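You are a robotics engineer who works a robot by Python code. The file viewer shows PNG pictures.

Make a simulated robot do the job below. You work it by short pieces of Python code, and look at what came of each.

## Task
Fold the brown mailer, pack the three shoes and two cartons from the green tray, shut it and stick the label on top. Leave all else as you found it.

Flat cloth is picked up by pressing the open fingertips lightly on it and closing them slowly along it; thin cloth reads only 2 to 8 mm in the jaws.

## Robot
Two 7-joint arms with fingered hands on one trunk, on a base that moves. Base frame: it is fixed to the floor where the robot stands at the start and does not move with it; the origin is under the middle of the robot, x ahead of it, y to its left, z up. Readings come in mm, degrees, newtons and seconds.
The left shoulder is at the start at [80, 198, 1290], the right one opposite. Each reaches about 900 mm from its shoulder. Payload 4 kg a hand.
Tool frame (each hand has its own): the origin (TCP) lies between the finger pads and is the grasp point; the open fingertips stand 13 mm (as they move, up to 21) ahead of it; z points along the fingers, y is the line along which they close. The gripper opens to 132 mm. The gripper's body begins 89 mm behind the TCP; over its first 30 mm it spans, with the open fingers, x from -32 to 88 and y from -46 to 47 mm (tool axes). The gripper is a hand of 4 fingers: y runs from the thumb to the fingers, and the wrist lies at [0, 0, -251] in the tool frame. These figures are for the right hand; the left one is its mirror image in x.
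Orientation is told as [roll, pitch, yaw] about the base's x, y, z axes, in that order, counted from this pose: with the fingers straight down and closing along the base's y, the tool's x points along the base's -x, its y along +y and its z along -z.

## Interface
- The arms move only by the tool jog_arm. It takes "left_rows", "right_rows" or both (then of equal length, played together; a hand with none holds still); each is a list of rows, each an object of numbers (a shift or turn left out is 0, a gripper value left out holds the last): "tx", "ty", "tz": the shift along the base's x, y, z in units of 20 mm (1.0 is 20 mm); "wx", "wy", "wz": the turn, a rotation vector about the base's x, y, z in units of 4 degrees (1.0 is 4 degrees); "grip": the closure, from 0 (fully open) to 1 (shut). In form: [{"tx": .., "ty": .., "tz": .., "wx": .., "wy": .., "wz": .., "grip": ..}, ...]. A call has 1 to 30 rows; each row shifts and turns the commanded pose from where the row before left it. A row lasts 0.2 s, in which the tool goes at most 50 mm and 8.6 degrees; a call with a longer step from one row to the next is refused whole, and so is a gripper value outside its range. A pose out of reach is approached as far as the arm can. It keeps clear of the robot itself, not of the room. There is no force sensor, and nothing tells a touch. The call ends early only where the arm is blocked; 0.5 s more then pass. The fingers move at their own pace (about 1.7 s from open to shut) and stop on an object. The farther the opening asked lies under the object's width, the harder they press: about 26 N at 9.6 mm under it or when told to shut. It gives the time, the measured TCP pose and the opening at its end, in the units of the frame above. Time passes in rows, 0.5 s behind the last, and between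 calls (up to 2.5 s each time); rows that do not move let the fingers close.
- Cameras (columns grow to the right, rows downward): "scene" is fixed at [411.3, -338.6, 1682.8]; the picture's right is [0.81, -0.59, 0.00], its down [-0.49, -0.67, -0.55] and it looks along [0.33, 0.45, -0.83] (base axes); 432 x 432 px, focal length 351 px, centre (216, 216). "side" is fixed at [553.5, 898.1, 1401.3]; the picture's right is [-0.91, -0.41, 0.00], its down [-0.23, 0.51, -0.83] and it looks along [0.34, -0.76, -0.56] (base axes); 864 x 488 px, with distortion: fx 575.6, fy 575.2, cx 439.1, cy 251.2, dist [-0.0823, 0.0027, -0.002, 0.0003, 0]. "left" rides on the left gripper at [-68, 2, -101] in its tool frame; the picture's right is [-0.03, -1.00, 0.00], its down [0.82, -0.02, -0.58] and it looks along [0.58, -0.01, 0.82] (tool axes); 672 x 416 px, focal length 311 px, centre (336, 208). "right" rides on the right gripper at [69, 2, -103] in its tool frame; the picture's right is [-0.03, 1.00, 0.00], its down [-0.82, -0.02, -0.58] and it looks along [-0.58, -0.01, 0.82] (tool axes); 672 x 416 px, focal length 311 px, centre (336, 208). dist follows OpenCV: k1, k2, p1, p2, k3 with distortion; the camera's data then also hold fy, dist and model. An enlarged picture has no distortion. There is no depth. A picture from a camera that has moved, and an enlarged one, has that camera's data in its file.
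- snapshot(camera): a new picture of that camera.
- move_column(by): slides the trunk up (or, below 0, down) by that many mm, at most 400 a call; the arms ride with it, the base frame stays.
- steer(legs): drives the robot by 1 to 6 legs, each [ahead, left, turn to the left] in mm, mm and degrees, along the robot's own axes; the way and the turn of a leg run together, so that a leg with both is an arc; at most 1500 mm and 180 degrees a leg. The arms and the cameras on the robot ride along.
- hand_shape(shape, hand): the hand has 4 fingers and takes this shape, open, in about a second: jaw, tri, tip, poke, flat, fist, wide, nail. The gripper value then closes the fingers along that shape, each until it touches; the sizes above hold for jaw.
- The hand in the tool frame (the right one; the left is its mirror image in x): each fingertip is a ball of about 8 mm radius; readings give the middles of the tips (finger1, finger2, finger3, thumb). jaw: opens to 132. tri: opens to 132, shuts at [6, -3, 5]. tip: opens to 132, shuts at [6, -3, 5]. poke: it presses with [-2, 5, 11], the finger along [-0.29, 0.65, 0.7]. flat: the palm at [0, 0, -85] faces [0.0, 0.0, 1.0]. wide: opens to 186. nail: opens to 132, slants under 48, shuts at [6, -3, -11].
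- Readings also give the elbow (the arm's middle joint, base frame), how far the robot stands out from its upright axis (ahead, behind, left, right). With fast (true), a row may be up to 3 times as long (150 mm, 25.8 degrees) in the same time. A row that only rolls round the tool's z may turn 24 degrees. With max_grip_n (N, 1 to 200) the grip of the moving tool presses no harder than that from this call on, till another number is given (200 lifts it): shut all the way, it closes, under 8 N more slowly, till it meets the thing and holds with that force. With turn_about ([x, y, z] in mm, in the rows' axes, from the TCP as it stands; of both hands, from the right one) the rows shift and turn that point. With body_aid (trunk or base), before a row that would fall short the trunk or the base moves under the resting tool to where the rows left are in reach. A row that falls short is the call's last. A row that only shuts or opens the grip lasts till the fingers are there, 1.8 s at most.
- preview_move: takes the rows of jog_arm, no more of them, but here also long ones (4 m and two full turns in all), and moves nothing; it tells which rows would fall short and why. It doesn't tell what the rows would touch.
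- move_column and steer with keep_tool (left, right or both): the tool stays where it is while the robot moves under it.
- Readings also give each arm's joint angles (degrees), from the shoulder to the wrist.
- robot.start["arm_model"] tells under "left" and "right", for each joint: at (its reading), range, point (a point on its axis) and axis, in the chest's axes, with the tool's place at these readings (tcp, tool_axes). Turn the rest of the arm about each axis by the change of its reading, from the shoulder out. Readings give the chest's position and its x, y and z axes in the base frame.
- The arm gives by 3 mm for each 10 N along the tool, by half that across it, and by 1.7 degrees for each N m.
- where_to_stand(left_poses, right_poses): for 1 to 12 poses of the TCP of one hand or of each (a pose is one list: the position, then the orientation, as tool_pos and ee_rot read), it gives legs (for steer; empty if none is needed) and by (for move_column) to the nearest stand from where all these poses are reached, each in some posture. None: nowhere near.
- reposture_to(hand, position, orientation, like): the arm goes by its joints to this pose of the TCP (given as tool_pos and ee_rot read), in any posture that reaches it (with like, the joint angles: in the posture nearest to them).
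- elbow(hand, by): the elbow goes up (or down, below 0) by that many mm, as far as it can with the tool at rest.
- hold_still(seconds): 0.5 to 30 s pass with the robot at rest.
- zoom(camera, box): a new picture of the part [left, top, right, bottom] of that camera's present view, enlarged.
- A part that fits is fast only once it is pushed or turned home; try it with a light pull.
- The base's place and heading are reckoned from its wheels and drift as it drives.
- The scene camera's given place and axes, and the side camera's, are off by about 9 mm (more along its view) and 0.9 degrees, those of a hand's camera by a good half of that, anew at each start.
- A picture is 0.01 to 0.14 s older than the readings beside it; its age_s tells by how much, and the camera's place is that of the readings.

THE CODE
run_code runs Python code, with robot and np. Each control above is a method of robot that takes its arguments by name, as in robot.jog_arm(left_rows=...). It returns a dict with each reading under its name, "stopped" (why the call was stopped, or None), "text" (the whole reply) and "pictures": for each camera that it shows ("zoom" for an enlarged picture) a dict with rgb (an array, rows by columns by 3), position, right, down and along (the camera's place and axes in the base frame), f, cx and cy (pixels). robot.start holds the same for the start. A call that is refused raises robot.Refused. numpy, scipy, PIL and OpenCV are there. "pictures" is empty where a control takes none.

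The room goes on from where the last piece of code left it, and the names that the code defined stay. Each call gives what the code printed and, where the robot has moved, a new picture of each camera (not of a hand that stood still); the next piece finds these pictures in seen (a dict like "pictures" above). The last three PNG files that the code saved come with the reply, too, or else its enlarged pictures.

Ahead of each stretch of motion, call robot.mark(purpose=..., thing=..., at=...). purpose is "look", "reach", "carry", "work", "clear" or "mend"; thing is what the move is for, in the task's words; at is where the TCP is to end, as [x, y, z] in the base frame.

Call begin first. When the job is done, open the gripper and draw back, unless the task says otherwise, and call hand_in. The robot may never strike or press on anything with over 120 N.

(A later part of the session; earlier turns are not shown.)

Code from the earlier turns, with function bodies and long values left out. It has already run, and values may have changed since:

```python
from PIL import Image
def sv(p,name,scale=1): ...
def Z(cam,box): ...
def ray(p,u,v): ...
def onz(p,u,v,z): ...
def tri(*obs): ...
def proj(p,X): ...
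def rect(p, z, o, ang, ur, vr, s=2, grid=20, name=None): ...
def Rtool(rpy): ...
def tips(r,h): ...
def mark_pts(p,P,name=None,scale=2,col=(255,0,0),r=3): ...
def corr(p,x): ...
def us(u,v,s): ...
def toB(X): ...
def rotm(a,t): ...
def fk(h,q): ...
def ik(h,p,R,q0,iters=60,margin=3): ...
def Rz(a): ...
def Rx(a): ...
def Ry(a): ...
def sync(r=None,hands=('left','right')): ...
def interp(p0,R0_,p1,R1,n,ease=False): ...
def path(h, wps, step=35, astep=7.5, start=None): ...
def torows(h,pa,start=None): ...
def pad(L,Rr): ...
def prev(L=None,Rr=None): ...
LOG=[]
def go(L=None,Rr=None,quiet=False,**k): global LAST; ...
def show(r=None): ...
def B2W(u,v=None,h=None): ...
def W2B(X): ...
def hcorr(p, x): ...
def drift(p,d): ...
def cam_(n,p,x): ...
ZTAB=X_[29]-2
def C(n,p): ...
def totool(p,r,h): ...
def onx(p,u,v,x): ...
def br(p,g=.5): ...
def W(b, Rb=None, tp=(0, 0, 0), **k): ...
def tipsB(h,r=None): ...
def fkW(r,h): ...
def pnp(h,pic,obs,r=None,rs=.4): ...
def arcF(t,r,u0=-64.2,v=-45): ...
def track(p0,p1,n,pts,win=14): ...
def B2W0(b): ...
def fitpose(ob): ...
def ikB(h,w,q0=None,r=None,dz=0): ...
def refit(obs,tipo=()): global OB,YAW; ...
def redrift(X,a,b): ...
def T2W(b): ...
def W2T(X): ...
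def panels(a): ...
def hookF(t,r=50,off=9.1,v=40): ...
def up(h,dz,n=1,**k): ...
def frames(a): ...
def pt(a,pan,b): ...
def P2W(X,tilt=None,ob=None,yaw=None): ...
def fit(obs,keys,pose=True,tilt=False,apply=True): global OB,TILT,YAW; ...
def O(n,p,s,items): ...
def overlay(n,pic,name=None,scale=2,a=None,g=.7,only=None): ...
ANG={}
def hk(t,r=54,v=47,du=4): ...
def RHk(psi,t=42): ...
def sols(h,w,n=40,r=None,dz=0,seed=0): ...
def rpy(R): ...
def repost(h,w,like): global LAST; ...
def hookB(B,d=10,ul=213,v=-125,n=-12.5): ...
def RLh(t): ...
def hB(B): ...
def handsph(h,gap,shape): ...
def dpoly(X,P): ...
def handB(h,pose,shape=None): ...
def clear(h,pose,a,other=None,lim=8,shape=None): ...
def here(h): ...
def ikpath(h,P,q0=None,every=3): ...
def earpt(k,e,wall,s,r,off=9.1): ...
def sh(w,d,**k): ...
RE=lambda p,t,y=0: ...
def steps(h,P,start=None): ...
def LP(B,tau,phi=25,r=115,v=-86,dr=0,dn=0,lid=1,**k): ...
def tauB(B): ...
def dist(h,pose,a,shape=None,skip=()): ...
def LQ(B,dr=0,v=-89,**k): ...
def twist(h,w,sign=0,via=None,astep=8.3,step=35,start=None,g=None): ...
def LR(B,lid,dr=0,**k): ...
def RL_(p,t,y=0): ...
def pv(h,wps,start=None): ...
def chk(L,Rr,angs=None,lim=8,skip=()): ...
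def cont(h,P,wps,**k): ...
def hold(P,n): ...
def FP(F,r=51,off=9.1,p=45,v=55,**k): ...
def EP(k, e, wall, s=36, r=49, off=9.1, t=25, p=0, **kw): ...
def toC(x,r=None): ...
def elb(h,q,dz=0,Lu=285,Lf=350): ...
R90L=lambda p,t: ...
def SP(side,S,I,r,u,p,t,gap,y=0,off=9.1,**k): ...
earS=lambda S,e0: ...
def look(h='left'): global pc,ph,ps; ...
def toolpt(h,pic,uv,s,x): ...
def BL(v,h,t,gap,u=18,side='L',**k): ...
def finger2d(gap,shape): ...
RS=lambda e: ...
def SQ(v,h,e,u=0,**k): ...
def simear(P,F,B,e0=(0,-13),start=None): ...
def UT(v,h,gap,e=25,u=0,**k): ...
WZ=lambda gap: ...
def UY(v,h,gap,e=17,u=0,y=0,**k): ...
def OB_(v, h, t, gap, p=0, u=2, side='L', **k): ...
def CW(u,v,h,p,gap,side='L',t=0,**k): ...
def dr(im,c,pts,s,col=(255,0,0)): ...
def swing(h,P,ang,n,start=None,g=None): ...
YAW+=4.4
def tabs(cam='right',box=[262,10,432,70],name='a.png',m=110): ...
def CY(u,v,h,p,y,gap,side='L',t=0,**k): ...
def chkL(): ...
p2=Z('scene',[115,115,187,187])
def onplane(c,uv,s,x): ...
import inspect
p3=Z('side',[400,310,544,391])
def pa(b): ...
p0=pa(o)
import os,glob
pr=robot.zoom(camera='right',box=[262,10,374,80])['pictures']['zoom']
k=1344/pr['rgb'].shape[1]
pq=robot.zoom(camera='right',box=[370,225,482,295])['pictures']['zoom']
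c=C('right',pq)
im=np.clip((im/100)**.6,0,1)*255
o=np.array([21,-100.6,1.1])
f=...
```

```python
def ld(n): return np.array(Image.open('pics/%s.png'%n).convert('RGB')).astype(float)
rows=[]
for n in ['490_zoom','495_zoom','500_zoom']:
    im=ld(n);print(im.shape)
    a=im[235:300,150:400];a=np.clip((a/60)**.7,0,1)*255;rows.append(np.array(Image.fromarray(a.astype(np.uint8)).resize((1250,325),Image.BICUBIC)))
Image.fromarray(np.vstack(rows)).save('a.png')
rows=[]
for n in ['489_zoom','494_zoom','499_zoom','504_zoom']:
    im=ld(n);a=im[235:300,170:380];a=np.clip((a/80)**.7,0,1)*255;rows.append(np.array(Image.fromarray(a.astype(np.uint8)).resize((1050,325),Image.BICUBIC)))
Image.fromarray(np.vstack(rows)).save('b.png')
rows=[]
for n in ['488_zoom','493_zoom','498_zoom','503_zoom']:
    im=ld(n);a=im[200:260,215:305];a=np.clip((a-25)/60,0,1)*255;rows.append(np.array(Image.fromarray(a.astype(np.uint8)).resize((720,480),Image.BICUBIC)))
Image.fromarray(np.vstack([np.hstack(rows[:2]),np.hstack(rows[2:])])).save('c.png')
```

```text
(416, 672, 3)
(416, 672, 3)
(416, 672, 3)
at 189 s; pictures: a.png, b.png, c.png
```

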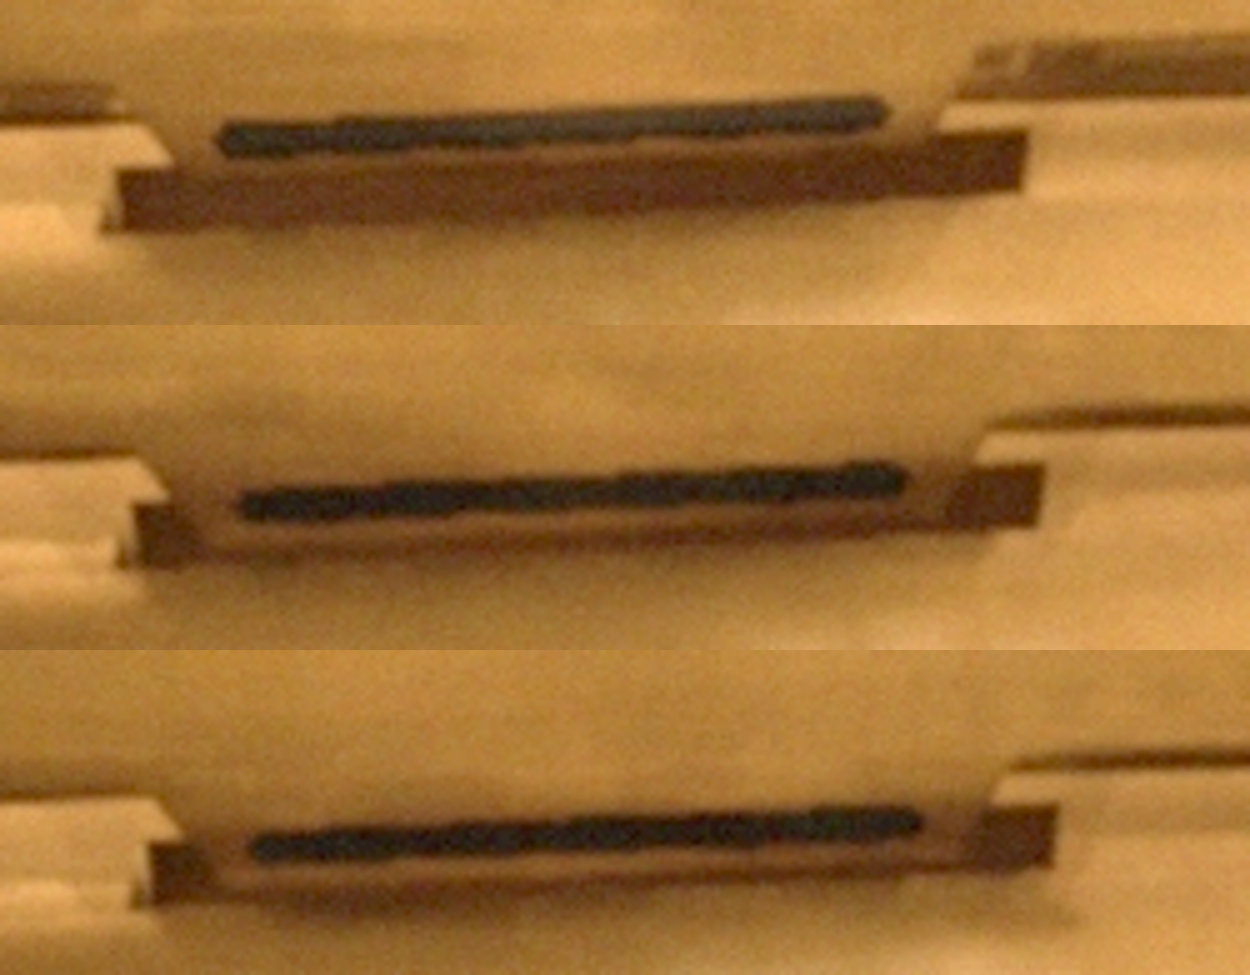

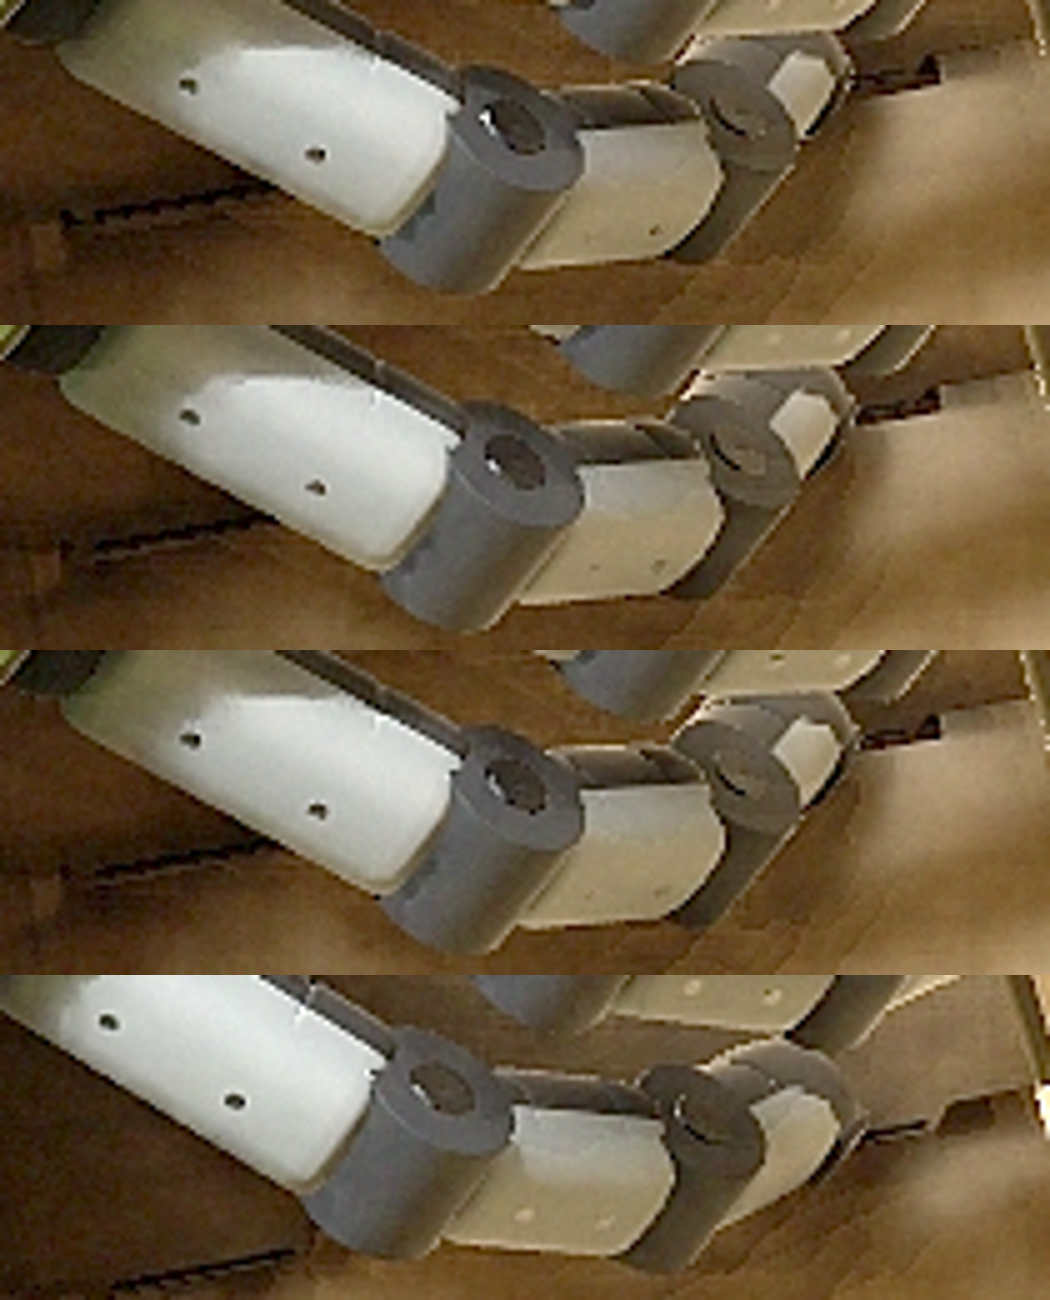

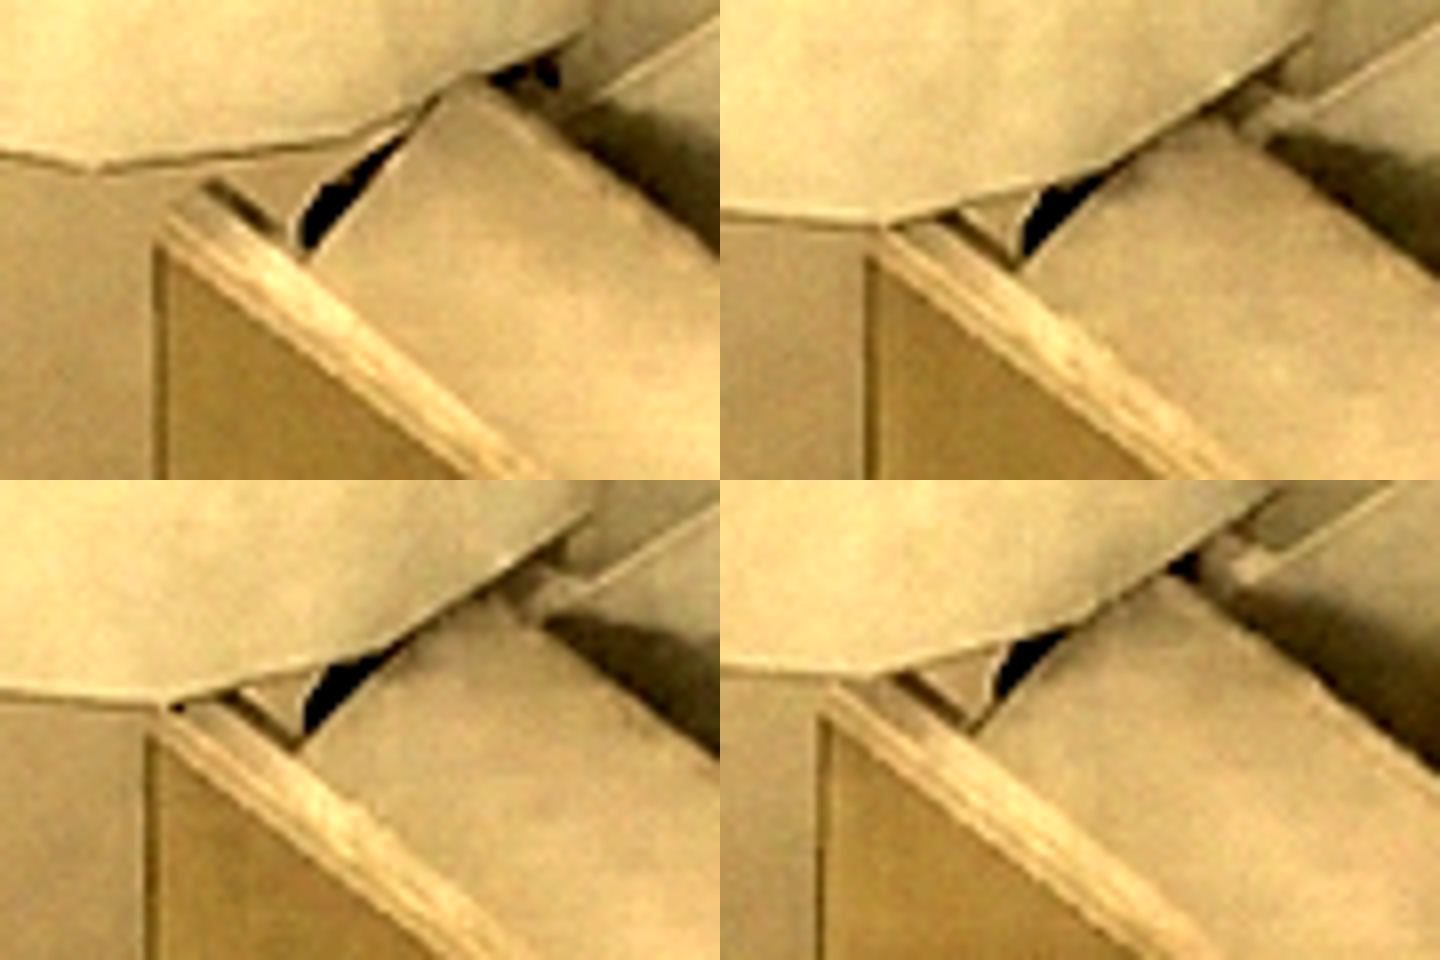

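```python
print(ANG)
def pose(w): return (w['p'],w['R'],w.get('g',0))
def hh(l,r):
    X,r1,n1=handB('left',l);Y,r2,n2=handB('right',r);D=np.linalg.norm(X[:,None]-Y[None],axis=2)-r1[:,None]-r2[None];i,j=np.unravel_index(D.argmin(),D.shape);return round(D[i,j],1),n1[i],n2[j]
```

```text
{'F': 90.5, 'SR': np.float64(2.261185251908307), 'IR': np.float64(0.14144203816605916), 'eBR': np.float64(49.21086139458503), 'dR': np.float64(-1.2206267776548347), 'eFR': np.float64(58.148621098487794), 'B': 90.5, 'lid': np.float64(3.1084780420919254), 'dL': np.float64(17.533559953180326), 'eBL': 90, 'T': 0, 'eFL': 90, 'SL': np.float64(89.95413727470763), 'IL': 165}
at 189 s; pictures: none, as the robot has not moved
```

```python
def PS(u,v,h,e,y=0,**k): return W((u,v,h),Rz(y)@RS(e),(-18,0,5),g=1.,**k)      # lower pair of shut tips, hand from the right, camera up
def PE(u,v,h,t,p=0,y=0,**k): return W((u,v,h),RE(p,t,y),(0,8,5),g=1.,**k)       # left-most pair of shut tips, camera to the front
a=dict(ANG,IL=180,B=87,F=87,dL=20)
res=[]
for p,uc in((0,-35),(10,-27),(20,-17),(30,-6)):
  for t in(0,10,20):
    l=pose(CY(uc,102,15+18*np.sin(np.radians(p)),p,0,4,t=t))
    for e in(25,35,45,55):
      for u in(10,18):
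        r=pose(PS(u,101,73.5,e));res.append((hh(l,r),'RS',p,t,e,u,clear('right',r,a,lim=4)))
    for tr in(25,35,45):
      for u in(30,36):
        r=pose(PE(u,101,73.5,tr));res.append((hh(l,r),'RE',p,t,tr,u,clear('right',r,a,lim=4)))
for x in sorted(res,key=lambda x:-x[0][0])[:60]:print(x)
for p,uc in((0,-35),(10,-27),(20,-17),(30,-6)):
  for t in(0,10,20):
    w=CY(uc,102,15+18*np.sin(np.radians(p)),p,0,4,t=t);print(p,t,clear('left',pose(w),a,lim=5),elb('left',pose(w)),ikB('left',w)[0].round())
```

```text
L:ball+o -1', 'IL:ball+c -1'])
((np.float64(8.7), 'prox+o', 'mid+c'), 'RE', 0, 20, 45, 30, ['lid:box -6', 'T:wrist -6', 'eBL:ball+o 3', 'SL:ball+c 1', 'sL:ball+o -1', 'IL:ball+c -1'])
((np.float64(8.6), 'mid+o', 'ball-c'), 'RE', 20, 10, 25, 30, ['lid:wrist -2', 'T:wrist -6', 'eBL:ball+o 3', 'dL:pip+o 4', 'SL:ball+o 1', 'sL:ball+c -1', 'IL:ball+o -1'])
((np.float64(8.1), 'palm', 'pip+c'), 'RE', 0, 20, 25, 36, ['lid:wrist -7', 'T:wrist -12', 'eBL:ball+o 3', 'dL:pip+o -2', 'SL:ball+o 1', 'sL:ball+c -1', 'IL:ball+c -1'])
((np.float64(8.0), 'palm', 'pip+c'), 'RE', 0, 10, 45, 36, ['lid:wrist -12', 'T:wrist -12', 'eBL:ball+o 3', 'dL:ball+o 4', 'SL:ball+c 1', 'sL:ball+c -1', 'IL:ball+c -1'])
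((np.float64(7.8), 'palm', 'pip+c'), 'RE', 0, 10, 35, 36, ['lid:wrist -12', 'T:wrist -12', 'eBL:ball+o 3', 'dL:pip+o 2', 'SL:ball+c 1', 'sL:ball+c -1', 'IL:ball+c -1'])
((np.float64(7.8), 'mid+o', 'dist-c'), 'RE', 20, 10, 35, 30, ['lid:wrist -6', 'T:wrist -6', 'eBL:ball+o 3', 'SL:ball+c 1', 'sL:ball+o -1', 'IL:ball+c -1'])
((np.float64(7.4), 'mid+o', 'ball-c'), 'RE', 20, 20, 25, 30, ['lid:wrist -2', 'T:wrist -6', 'eBL:ball+o 3', 'dL:pip+o 4', 'SL:ball+o 1', 'sL:ball+c -1', 'IL:ball+o -1'])
((np.float64(7.4), 'dip+o', 'ball-c'), 'RE', 30, 10, 25, 36, ['lid:wrist -7', 'T:wrist -12', 'eBL:ball+o 3', 'dL:pip+o -2', 'SL:ball+o 1', 'sL:ball+c -1', 'IL:ball+c -1'])
((np.float64(7.3), 'mid+o', 'dist-c'), 'RE', 30, 0, 35, 36, ['lid:wrist -12', 'T:wrist -12', 'eBL:ball+o 3', 'dL:pip+o 2', 'SL:ball+c 1', 'sL:ball+c -1', 'IL:ball+c -1'])
((np.float64(7.2), 'palm', 'prox+c'), 'RE', 0, 0, 45, 36, ['lid:wrist -12', 'T:wrist -12', 'eBL:ball+o 3', 'dL:ball+o 4', 'SL:ball+c 1', 'sL:ball+c -1', 'IL:ball+c -1'])
((np.float64(6.9), 'mid+o', 'ball-c'), 'RE', 20, 20, 35, 30, ['lid:wrist -6', 'T:wrist -6', 'eBL:ball+o 3', 'SL:ball+c 1', 'sL:ball+o -1', 'IL:ball+c -1'])
((np.float64(6.7), 'dip+o', 'ball-c'), 'RE', 30, 20, 25, 36, ['lid:wrist -7', 'T:wrist -12', 'eBL:ball+o 3', 'dL:pip+o -2', 'SL:ball+o 1', 'sL:ball+c -1', 'IL:ball+c -1'])
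((np.float64(6.6), 'dip+o', 'ball-c'), 'RE', 20, 20, 45, 30, ['lid:box -6', 'T:wrist -6', 'eBL:ball+o 3', 'SL:ball+c 1', 'sL:ball+o -1', 'IL:ball+c -1'])
((np.float64(6.1), 'mid+o', 'dist-c'), 'RE', 20, 10, 45, 30, ['lid:box -6', 'T:wrist -6', 'eBL:ball+o 3', 'SL:ball+c 1', 'sL:ball+o -1', 'IL:ball+c -1'])
((np.float64(6.1), 'dip+o', 'ball-c'), 'RE', 30, 10, 35, 36, ['lid:wrist -12', 'T:wrist -12', 'eBL:ball+o 3', 'dL:pip+o 2', 'SL:ball+c 1', 'sL:ball+c -1', 'IL:ball+c -1'])
((np.float64(5.9), 'mid+o', 'dip-c'), 'RE', 20, 0, 45, 30, ['lid:box -6', 'T:wrist -6', 'eBL:ball+o 3', 'SL:ball+c 1', 'sL:ball+o -1', 'IL:ball+c -1'])
((np.float64(5.7), 'mid+o', 'dist-c'), 'RE', 30, 0, 45, 36, ['lid:wrist -12', 'T:wrist -12', 'eBL:ball+o 3', 'dL:ball+o 4', 'SL:ball+c 1', 'sL:ball+c -1', 'IL:ball+c -1'])
((np.float64(5.5), 'dip+o', 'ball-c'), 'RE', 30, 20, 35, 36, ['lid:wrist -12', 'T:wrist -12', 'eBL:ball+o 3', 'dL:pip+o 2', 'SL:ball+c 1', 'sL:ball+c -1', 'IL:ball+c -1'])
((np.float64(5.3), 'palm', 'pip+c'), 'RE', 0, 20, 35, 30, ['lid:wrist -6', 'T:wrist -6', 'eBL:ball+o 3', 'SL:ball+c 1', 'sL:ball+o -1', 'IL:ball+c -1'])
((np.float64(5.3), 'dip+o', 'ball-c'), 'RE', 30, 10, 45, 36, ['lid:wrist -12', 'T:wrist -12', 'eBL:ball+o 3', 'dL:ball+o 4', 'SL:ball+c 1', 'sL:ball+c -1', 'IL:ball+c -1'])
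((np.float64(4.6), 'dip+o', 'ball-c'), 'RE', 30, 20, 45, 36, ['lid:wrist -12', 'T:wrist -12', 'eBL:ball+o 3', 'dL:ball+o 4', 'SL:ball+c 1', 'sL:ball+c -1', 'IL:ball+c -1'])
((np.float64(4.3), 'palm', 'cam'), 'RE', 20, 0, 35, 36, ['lid:wrist -12', 'T:wrist -12', 'eBL:ball+o 3', 'dL:pip+o 2', 'SL:ball+c 1', 'sL:ball+c -1', 'IL:ball+c -1'])
((np.float64(3.5), 'box', 'prox+c'), 'RE', 0, 10, 25, 36, ['lid:wrist -7', 'T:wrist -12', 'eBL:ball+o 3', 'dL:pip+o -2', 'SL:ball+o 1', 'sL:ball+c -1', 'IL:ball+c -1'])
((np.float64(3.1), 'palm', 'cam'), 'RE', 20, 0, 35, 30, ['lid:wrist -6', 'T:wrist -6', 'eBL:ball+o 3', 'SL:ball+c 1', 'sL:ball+o -1', 'IL:ball+c -1'])
((np.float64(3.0), 'mid+o', 'ball-c'), 'RE', 30, 10, 25, 30, ['lid:wrist -2', 'T:wrist -6', 'eBL:ball+o 3', 'dL:pip+o 4', 'SL:ball+o 1', 'sL:ball+c -1', 'IL:ball+o -1'])
((np.float64(2.8), 'palm', 'cam'), 'RE', 10, 0, 35, 36, ['lid:wrist -12', 'T:wrist -12', 'eBL:ball+o 3', 'dL:pip+o 2', 'SL:ball+c 1', 'sL:ball+c -1', 'IL:ball+c -1'])
((np.float64(2.5), 'mid+o', 'dist-c'), 'RE', 30, 0, 35, 30, ['lid:wrist -6', 'T:wrist -6', 'eBL:ball+o 3', 'SL:ball+c 1', 'sL:ball+o -1', 'IL:ball+c -1'])
((np.float64(2.2), 'palm', 'pip+c'), 'RE', 0, 20, 25, 30, ['lid:wrist -2', 'T:wrist -6', 'eBL:ball+o 3', 'dL:pip+o 4', 'SL:ball+o 1', 'sL:ball+c -1', 'IL:ball+o -1'])
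((np.float64(2.1), 'palm', 'pip+c'), 'RE', 0, 10, 45, 30, ['lid:box -6', 'T:wrist -6', 'eBL:ball+o 3', 'SL:ball+c 1', 'sL:ball+o -1', 'IL:ball+c -1'])
((np.float64(2.1), 'dip+o', 'ball-c'), 'RE', 30, 20, 25, 30, ['lid:wrist -2', 'T:wrist -6', 'eBL:ball+o 3', 'dL:pip+o 4', 'SL:ball+o 1', 'sL:ball+c -1', 'IL:ball+o -1'])
((np.float64(1.8), 'palm', 'pip+c'), 'RE', 0, 10, 35, 30, ['lid:wrist -6', 'T:wrist -6', 'eBL:ball+o 3', 'SL:ball+c 1', 'sL:ball+o -1', 'IL:ball+c -1'])
((np.float64(1.8), 'dip+o', 'ball-c'), 'RE', 30, 10, 35, 30, ['lid:wrist -6', 'T:wrist -6', 'eBL:ball+o 3', 'SL:ball+c 1', 'sL:ball+o -1', 'IL:ball+c -1'])
((np.float64(1.5), 'wrist', 'cam'), 'RE', 10, 0, 35, 30, ['lid:wrist -6', 'T:wrist -6', 'eBL:ball+o 3', 'SL:ball+c 1', 'sL:ball+o -1', 'IL:ball+c -1'])
((np.float64(1.3), 'box', 'cam'), 'RE', 30, 0, 25, 36, ['lid:wrist -7', 'T:wrist -12', 'eBL:ball+o 3', 'dL:pip+o -2', 'SL:ball+o 1', 'sL:ball+c -1', 'IL:ball+c -1'])
((np.float64(1.2), 'palm', 'prox+c'), 'RE', 0, 0, 45, 30, ['lid:box -6', 'T:wrist -6', 'eBL:ball+o 3', 'SL:ball+c 1', 'sL:ball+o -1', 'IL:ball+c -1'])
((np.float64(1.1), 'palm', 'prox+c'), 'RE', 0, 10, 25, 30, ['lid:wrist -2', 'T:wrist -6', 'eBL:ball+o 3', 'dL:pip+o 4', 'SL:ball+o 1', 'sL:ball+c -1', 'IL:ball+o -1'])
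((np.float64(0.8), 'box', 'cam'), 'RE', 30, 0, 25, 30, ['lid:wrist -2', 'T:wrist -6', 'eBL:ball+o 3', 'dL:pip+o 4', 'SL:ball+o 1', 'sL:ball+c -1', 'IL:ball+o -1'])
0 0 ['base:ball+c 3', 'F:dip+c 4', 'eFL:ball-c -2', 'SL:ball-c -4', 'IL:ball+o -0'] [187, 185, -272] [  -7.  -18.   70.   52.   47. -130.  -47.]
0 10 ['base:ball-c 2', 'F:dip+c 4', 'eFL:ball-c -2', 'SL:ball-c -5', 'IL:ball+c 0', 'TABLE:ball-c 3'] [192, 197, -271] [  -0.  -17.   70.   49.   58. -131.  -50.]
0 20 ['base:ball-c 0', 'F:dip+c 4', 'eFL:ball-o -3', 'SL:ball-o -5', 'IL:ball+c -0', 'TABLE:ball-c 2'] [198, 209, -268] [   5.  -15.   69.   45.   68. -132.  -53.]
10 0 ['base:ball+c 3', 'F:pip+c 5', 'eFL:ball-c -2', 'SL:ball-o -4', 'IL:ball+c -0'] [154, 190, -283] [  -6.  -25.   68.   64.   41. -119.  -54.]
10 10 ['base:ball-c 2', 'F:pip+c 4', 'eFL:ball-c -2', 'SL:ball-o -5', 'IL:ball+c 0', 'TABLE:ball-c 3'] [160, 198, -282] [   1.  -24.   68.   61.   53. -120.  -59.]
10 20 ['base:ball-c 0', 'F:pip+c 4', 'eFL:ball-c -3', 'SL:ball-o -5', 'IL:ball+c -0', 'TABLE:ball-c 2'] [168, 208, -279] [   7.  -21.   67.   57.   65. -123.  -63.]
20 0 ['base:ball+c 3', 'eFL:ball-c -2', 'eBL:ball-o -0', 'SL:ball-o -4', 'IL:ball+c -0'] [121, 194, -290] [  -6.  -31.   64.   74.   35. -106.  -61.]
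20 10 ['base:ball-c 2', 'eFL:ball-c -2', 'eBL:ball-o -1', 'SL:ball-o -5', 'IL:ball+c 0', 'TABLE:ball-c 4'] [128, 199, -289] [   2.  -29.   64.   72.   49. -108.  -68.]
20 20 ['base:ball-c 1', 'eFL:ball-c -3', 'eBL:ball-o -2', 'SL:ball-o -5', 'IL:ball+c -0', 'TABLE:ball-c 2'] [140, 206, -287] [   8.  -26.   64.   67.   62. -112.  -72.]
30 0 ['base:ball+c 3', 'eFL:ball-c -2', 'eBL:ball-o -2', 'SL:ball-o -4', 'IL:ball+c -0'] [89, 197, -293] [ -5. -35.  59.  82.  30. -91. -68.]
30 10 ['base:ball-c 2', 'F:prox+c 5', 'eFL:ball-c -2', 'eBL:ball-o -2', 'SL:ball-o -5', 'IL:ball+c 0', 'TABLE:ball-c 4'] [97, 199, -292] [  3. -33.  59.  80.  45. -95. -77.]
30 20 ['base:ball-c 1', 'eFL:ball-c -3', 'eBL:ball-o -3', 'SL:ball-o -5', 'IL:ball+c -0', 'TABLE:ball-c 2'] [113, 203, -291] [  10.  -30.   59.   74.   60. -100.  -83.]
at 189 s; pictures: none, as the robot has not moved
```

```python
from scipy.optimize import differential_evolution
a=dict(ANG,IL=180,B=87,F=87,dL=20);PN=panels(a)
def sph(h,ps_,shape='jaw'):
    p,R,g=ps_;X,r,nm=handsph(h,132*(1-g),shape);return (p+X@R.T-B2W((0,0,0)))@Rz(YAW),r,nm
def mk(x,fam):
    p,uc,t,y=x[:4];l=pose(CY(uc,102,15+18*np.sin(np.radians(p)),p,y,4,t=t))
    r=pose(PS(x[4],101,73.5,x[5],x[6])) if fam=='S' else pose(PE(x[4],101,73.5,x[5],x[7],x[6]))
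    return l,r
def sc(x,fam,v=False):
    l,r=mk(x,fam);X,r1,n1=sph('left',l);Y,r2,n2=sph('right',r)
    D=(np.linalg.norm(X[:,None]-Y[None],axis=2)-r1[:,None]-r2[None]).min()
    dl=min((dpoly(Y,PN[k])-r2).min() for k in('lid','T','dL','B','F'));df=min((dpoly(X,PN[k])-r1).min() for k in('F','dL'))
    if v:print(fam,np.round(x),'hands',hh(l,r),'lid %.1f front %.1f'%(dl,df))
    return -min(D/2,dl+2,df+6)
for fam,b in(('S',[(0,40),(-45,5),(0,18),(-5,12),(0,45),(25,60),(-20,20)]),('E',[(0,40),(-45,5),(0,18),(-5,12),(0,45),(20,45),(-8,8),(0,3)]),('E',[(0,40),(-45,5),(0,18),(-5,12),(0,45),(20,45),(-25,25),(0,25)])):
    o=differential_evolution(sc,b,args=(fam,),maxiter=18,popsize=8,seed=1,polish=False);sc(o.x,fam,True)
```

```text
S [ 33. -11.  15.   8.  18.  45.  -0.] hands (np.float64(4.6), 'prox+o', 'mid-o') lid 1.7 front -1.4
E [ 15. -29.  15.   3.  19.  43.  -7.   2.] hands (np.float64(4.2), 'mid+o', 'dip-c') lid 1.0 front -3.4
E [ 21. -21.  11.   0.  34.  35.  -2.  16.] hands (np.float64(15.6), 'mid+o', 'dist-c') lid 5.9 front 1.6
at 189 s; pictures: none, as the robot has not moved
```

```python
ANG.update(IL=160,dL=20)
L=path('left',[CY(22,101,35,45,1,42,t=3,n=2),CY(0,101,31,34,0,42,t=7,n=2),CY(-19,101,27,21,0,40,t=11,n=2),CY(-19,101.5,22.5,21,0,0,t=11,n=4)]);L=hold(L,1)
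Rr=[here('right')]*len(L)
steps('left',L);chk(L,None,lim=5,skip=('IL','SL','eFL','eBL','sL'));print(ikpath('left',L));print([elb('left',q) for q in L[::3]]);prev(L,Rr)
```

```text
left 11 rows, max step 11 mm (row 3), 6.8 deg (row 5)
4 ['L F:pip+c 4']
5 ['L F:pip+c 1']
6 ['L F:pip+c 0']
7 ['L F:pip+c -0']
8 ['L base:ball-c 5', 'L F:pip+c -0']
9 ['L base:ball-c 3', 'L F:pip+c -0', 'L TABLE:ball-c 5']
10 ['L base:ball-c 3', 'L F:pip+c -0', 'L TABLE:ball-c 5']
[(0, [-3, -36, 49, 88, 27, -62, -85], 0.0), (3, [1, -35, 58, 83, 40, -88, -78], 0.0), (6, [2, -31, 65, 73, 50, -108, -69], 0.0), (9, [2, -30, 64, 73, 50, -107, -69], 0.0), (10, [2, -30, 64, 73, 50, -107, -69], 0.0)]
[[56, 199, -292], [85, 198, -293], [124, 200, -290], [123, 200, -290]]
every row is in reach
left fingertips at the last pose, as now bent (base frame): [[688.0, 419.0, 840.0], [719.0, 405.0, 852.0], [744.0, 453.0, 842.0], [712.0, 467.0, 830.0]]
right fingertips at the last pose, as now bent (base frame): [[729.0, 227.0, 870.0], [725.0, 219.0, 836.0], [587.0, 273.0, 836.0], [590.0, 282.0, 871.0]]
at 189 s; pictures: scene, side
```

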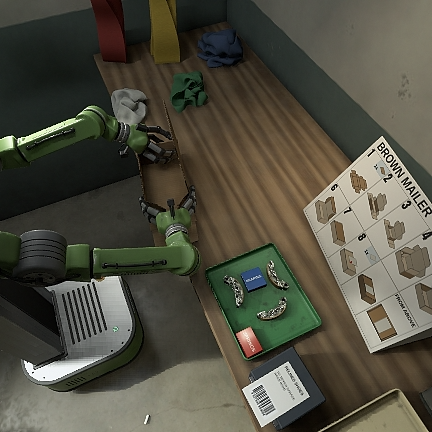

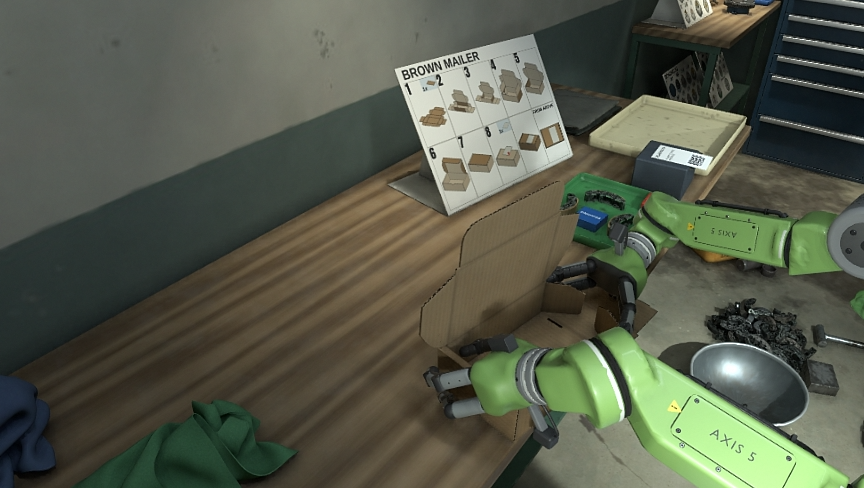

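```python
L=path('left',[CY(23,101,35,44,1,42,t=3,n=2),CY(2,101,31,32,0,42,t=7,n=2),CY(-15,101,27,19,0,40,t=10,n=2),CY(-15,101,22,19,0,0,t=10,n=4)]);L=hold(L,1)
Rr=[here('right')]*len(L)
chk(L,None,lim=4,skip=('IL','SL','eFL','eBL','sL'))
robot.mark(purpose='mend',thing='left inner wall of the mailer',at=L[-1][0].tolist())
r=go(L,Rr,max_grip_n=200);print(tipsB('left'));chkL();ps=Z('side',[335,200,700,488]);ANG.update(IL=180);overlay('side',ps,'b.png',1.5)
```

```text
9 ['L base:ball-c 3']
10 ['L base:ball-c 3']
left B [-16.4 103.7  25.5] err [0.4 2.1 0.7] aerr 0.2 gap 25.0 q [1, -29, 66, 70, 49, -110, -67]
right B [ -0.5 -95.8  34.6] err [-2.1 -1.  -1.7] aerr 0.5 gap 126.4 q [14, -21, 66, 31, 108, -109, 20]
t 191.4 chest z 1287.7
[[-33.5  94.9  21.6]
 [ -0.5  94.7  32.5]
 [  1.3 112.7  29.8]
 [-33.2 115.   17.8]]
at 191 s; pictures: scene, left, side, a.png, c.png, b.png
```

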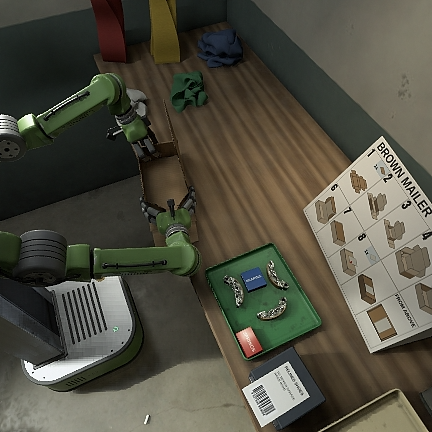

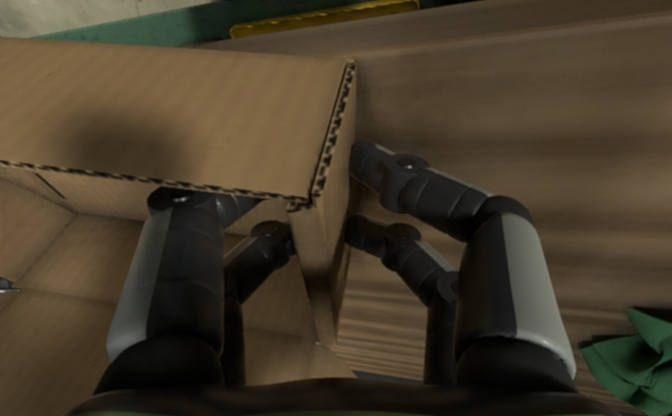

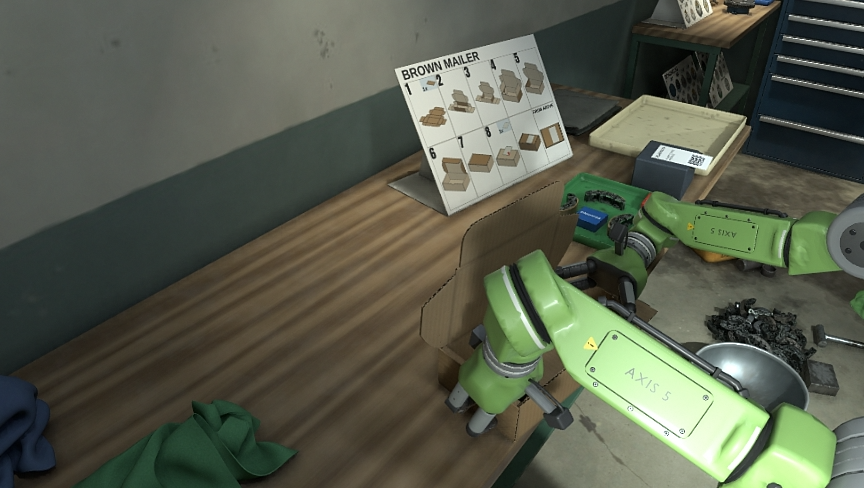

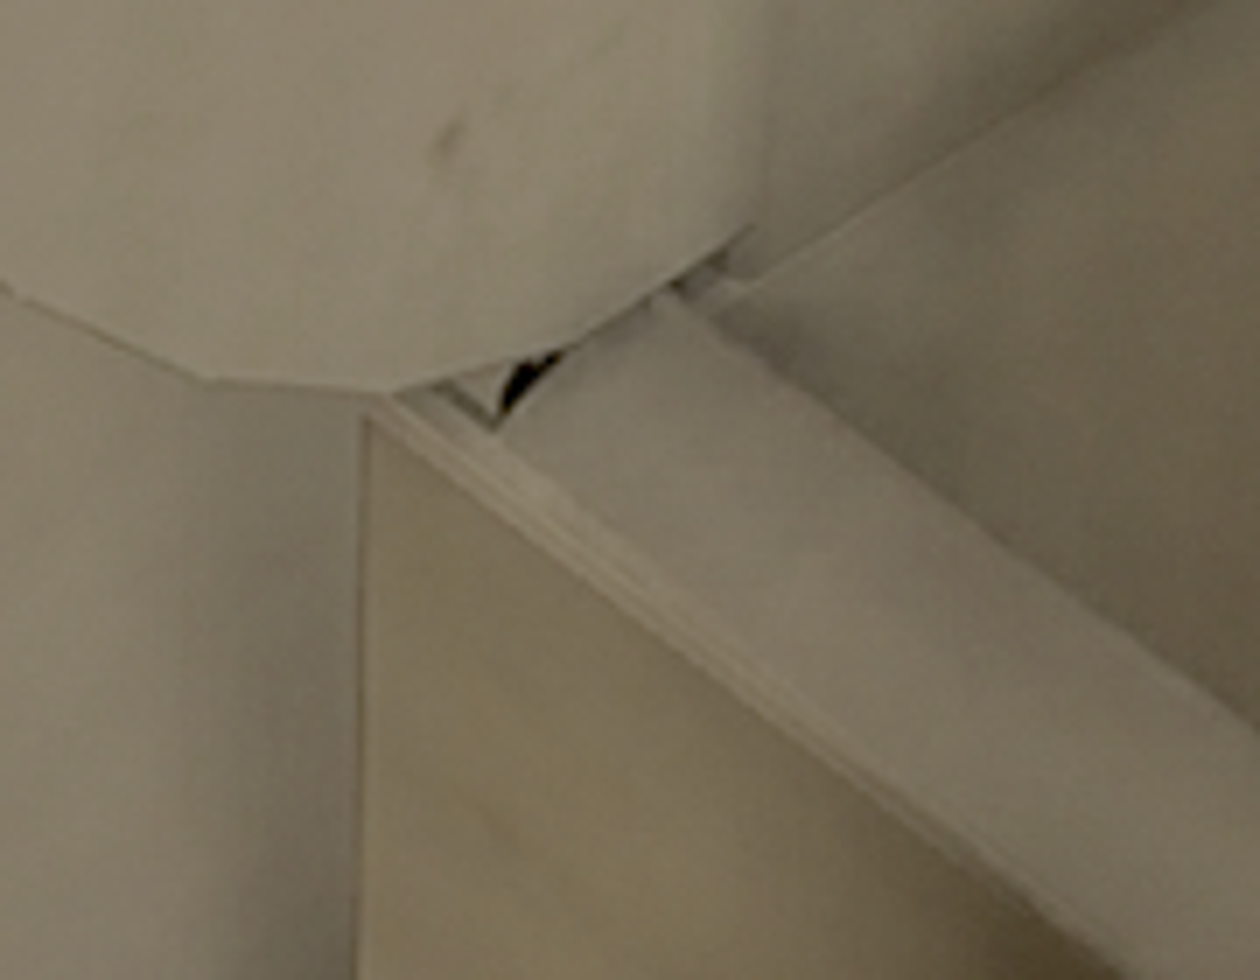

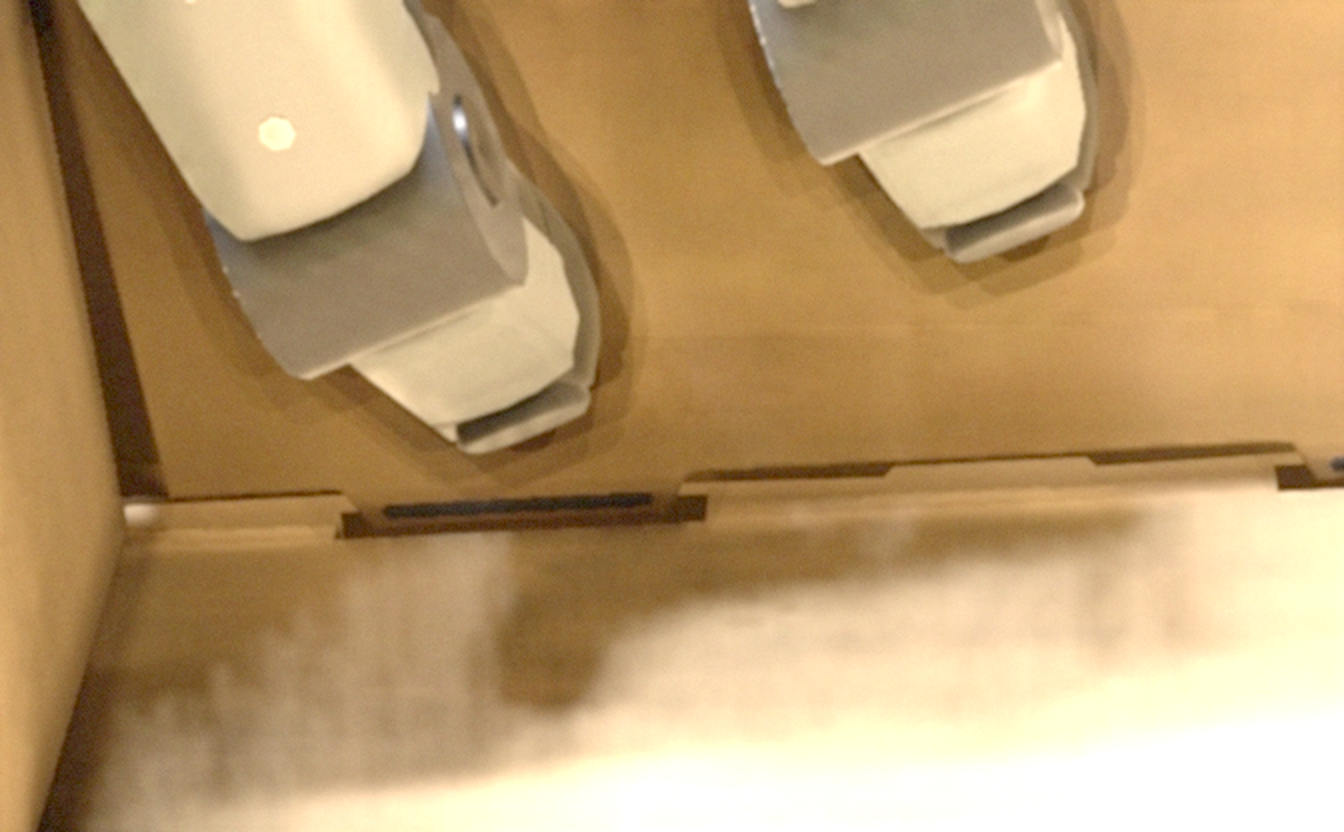

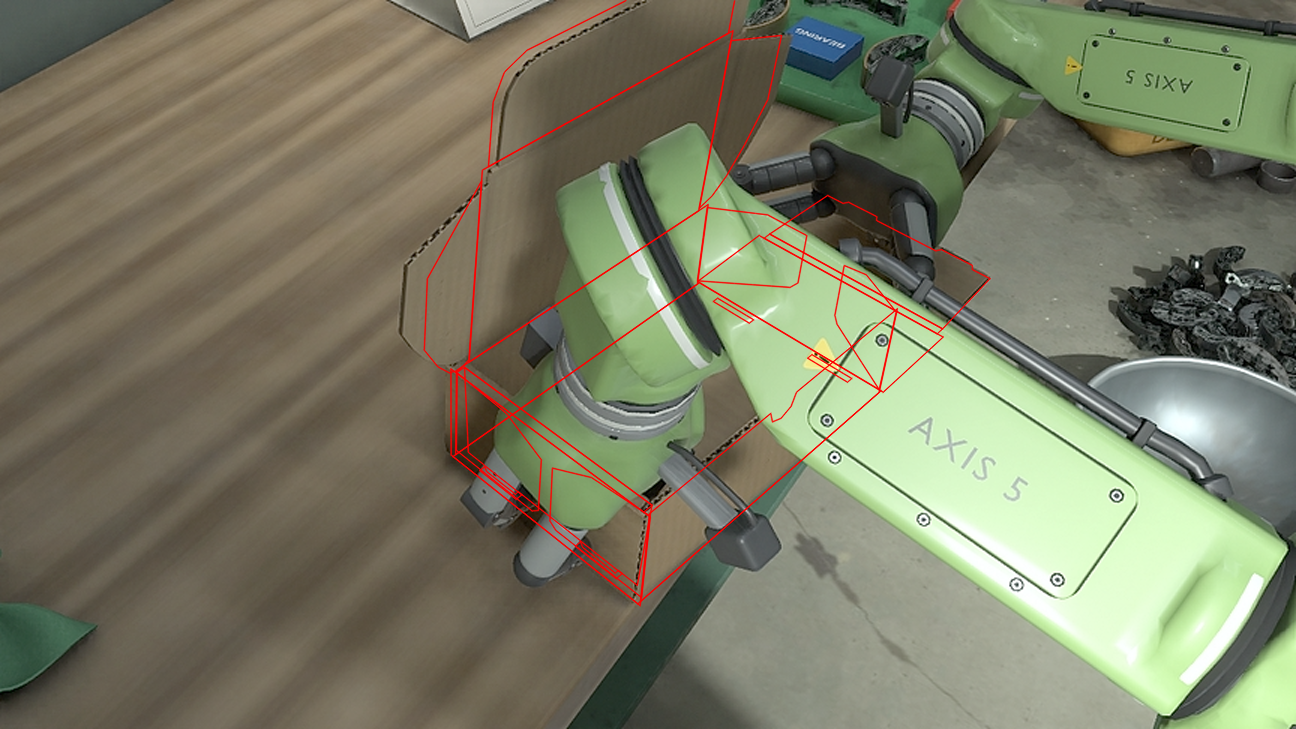

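```python
def zz(cam,box,name,m=None,g=.7,k=2):
    p=robot.zoom(camera=cam,box=box)['pictures']['zoom'];im=p['rgb'].astype(float);m=m or np.percentile(im,99.5)
    im=np.clip(im/m,0,1)**g*255;Image.fromarray(im.astype(np.uint8)).resize((int(im.shape[1]*k),int(im.shape[0]*k)),Image.LANCZOS).save(name);return p
pz=zz('left',[255,170,367,240],'a.png');zz('left',[220,180,420,400],'b.png');zz('left',[280,40,392,110],'c.png')
c=C('left',pz);f=lambda b:proj(c,B2W(b))[0]*2;o=np.array([-63,104,64.]);print(W2B(c['position']),f(o));[print(d,f(o+d)-f(o)) for d in np.eye(3)]
```

```text
[-121.8  120.8  107.6] [600.  366.7]
[1. 0. 0.] [ 5.5 30. ]
[0. 1. 0.] [48.2  5.6]
[0. 0. 1.] [-11.2  39. ]
at 191 s; pictures: a.png, b.png, c.png
```

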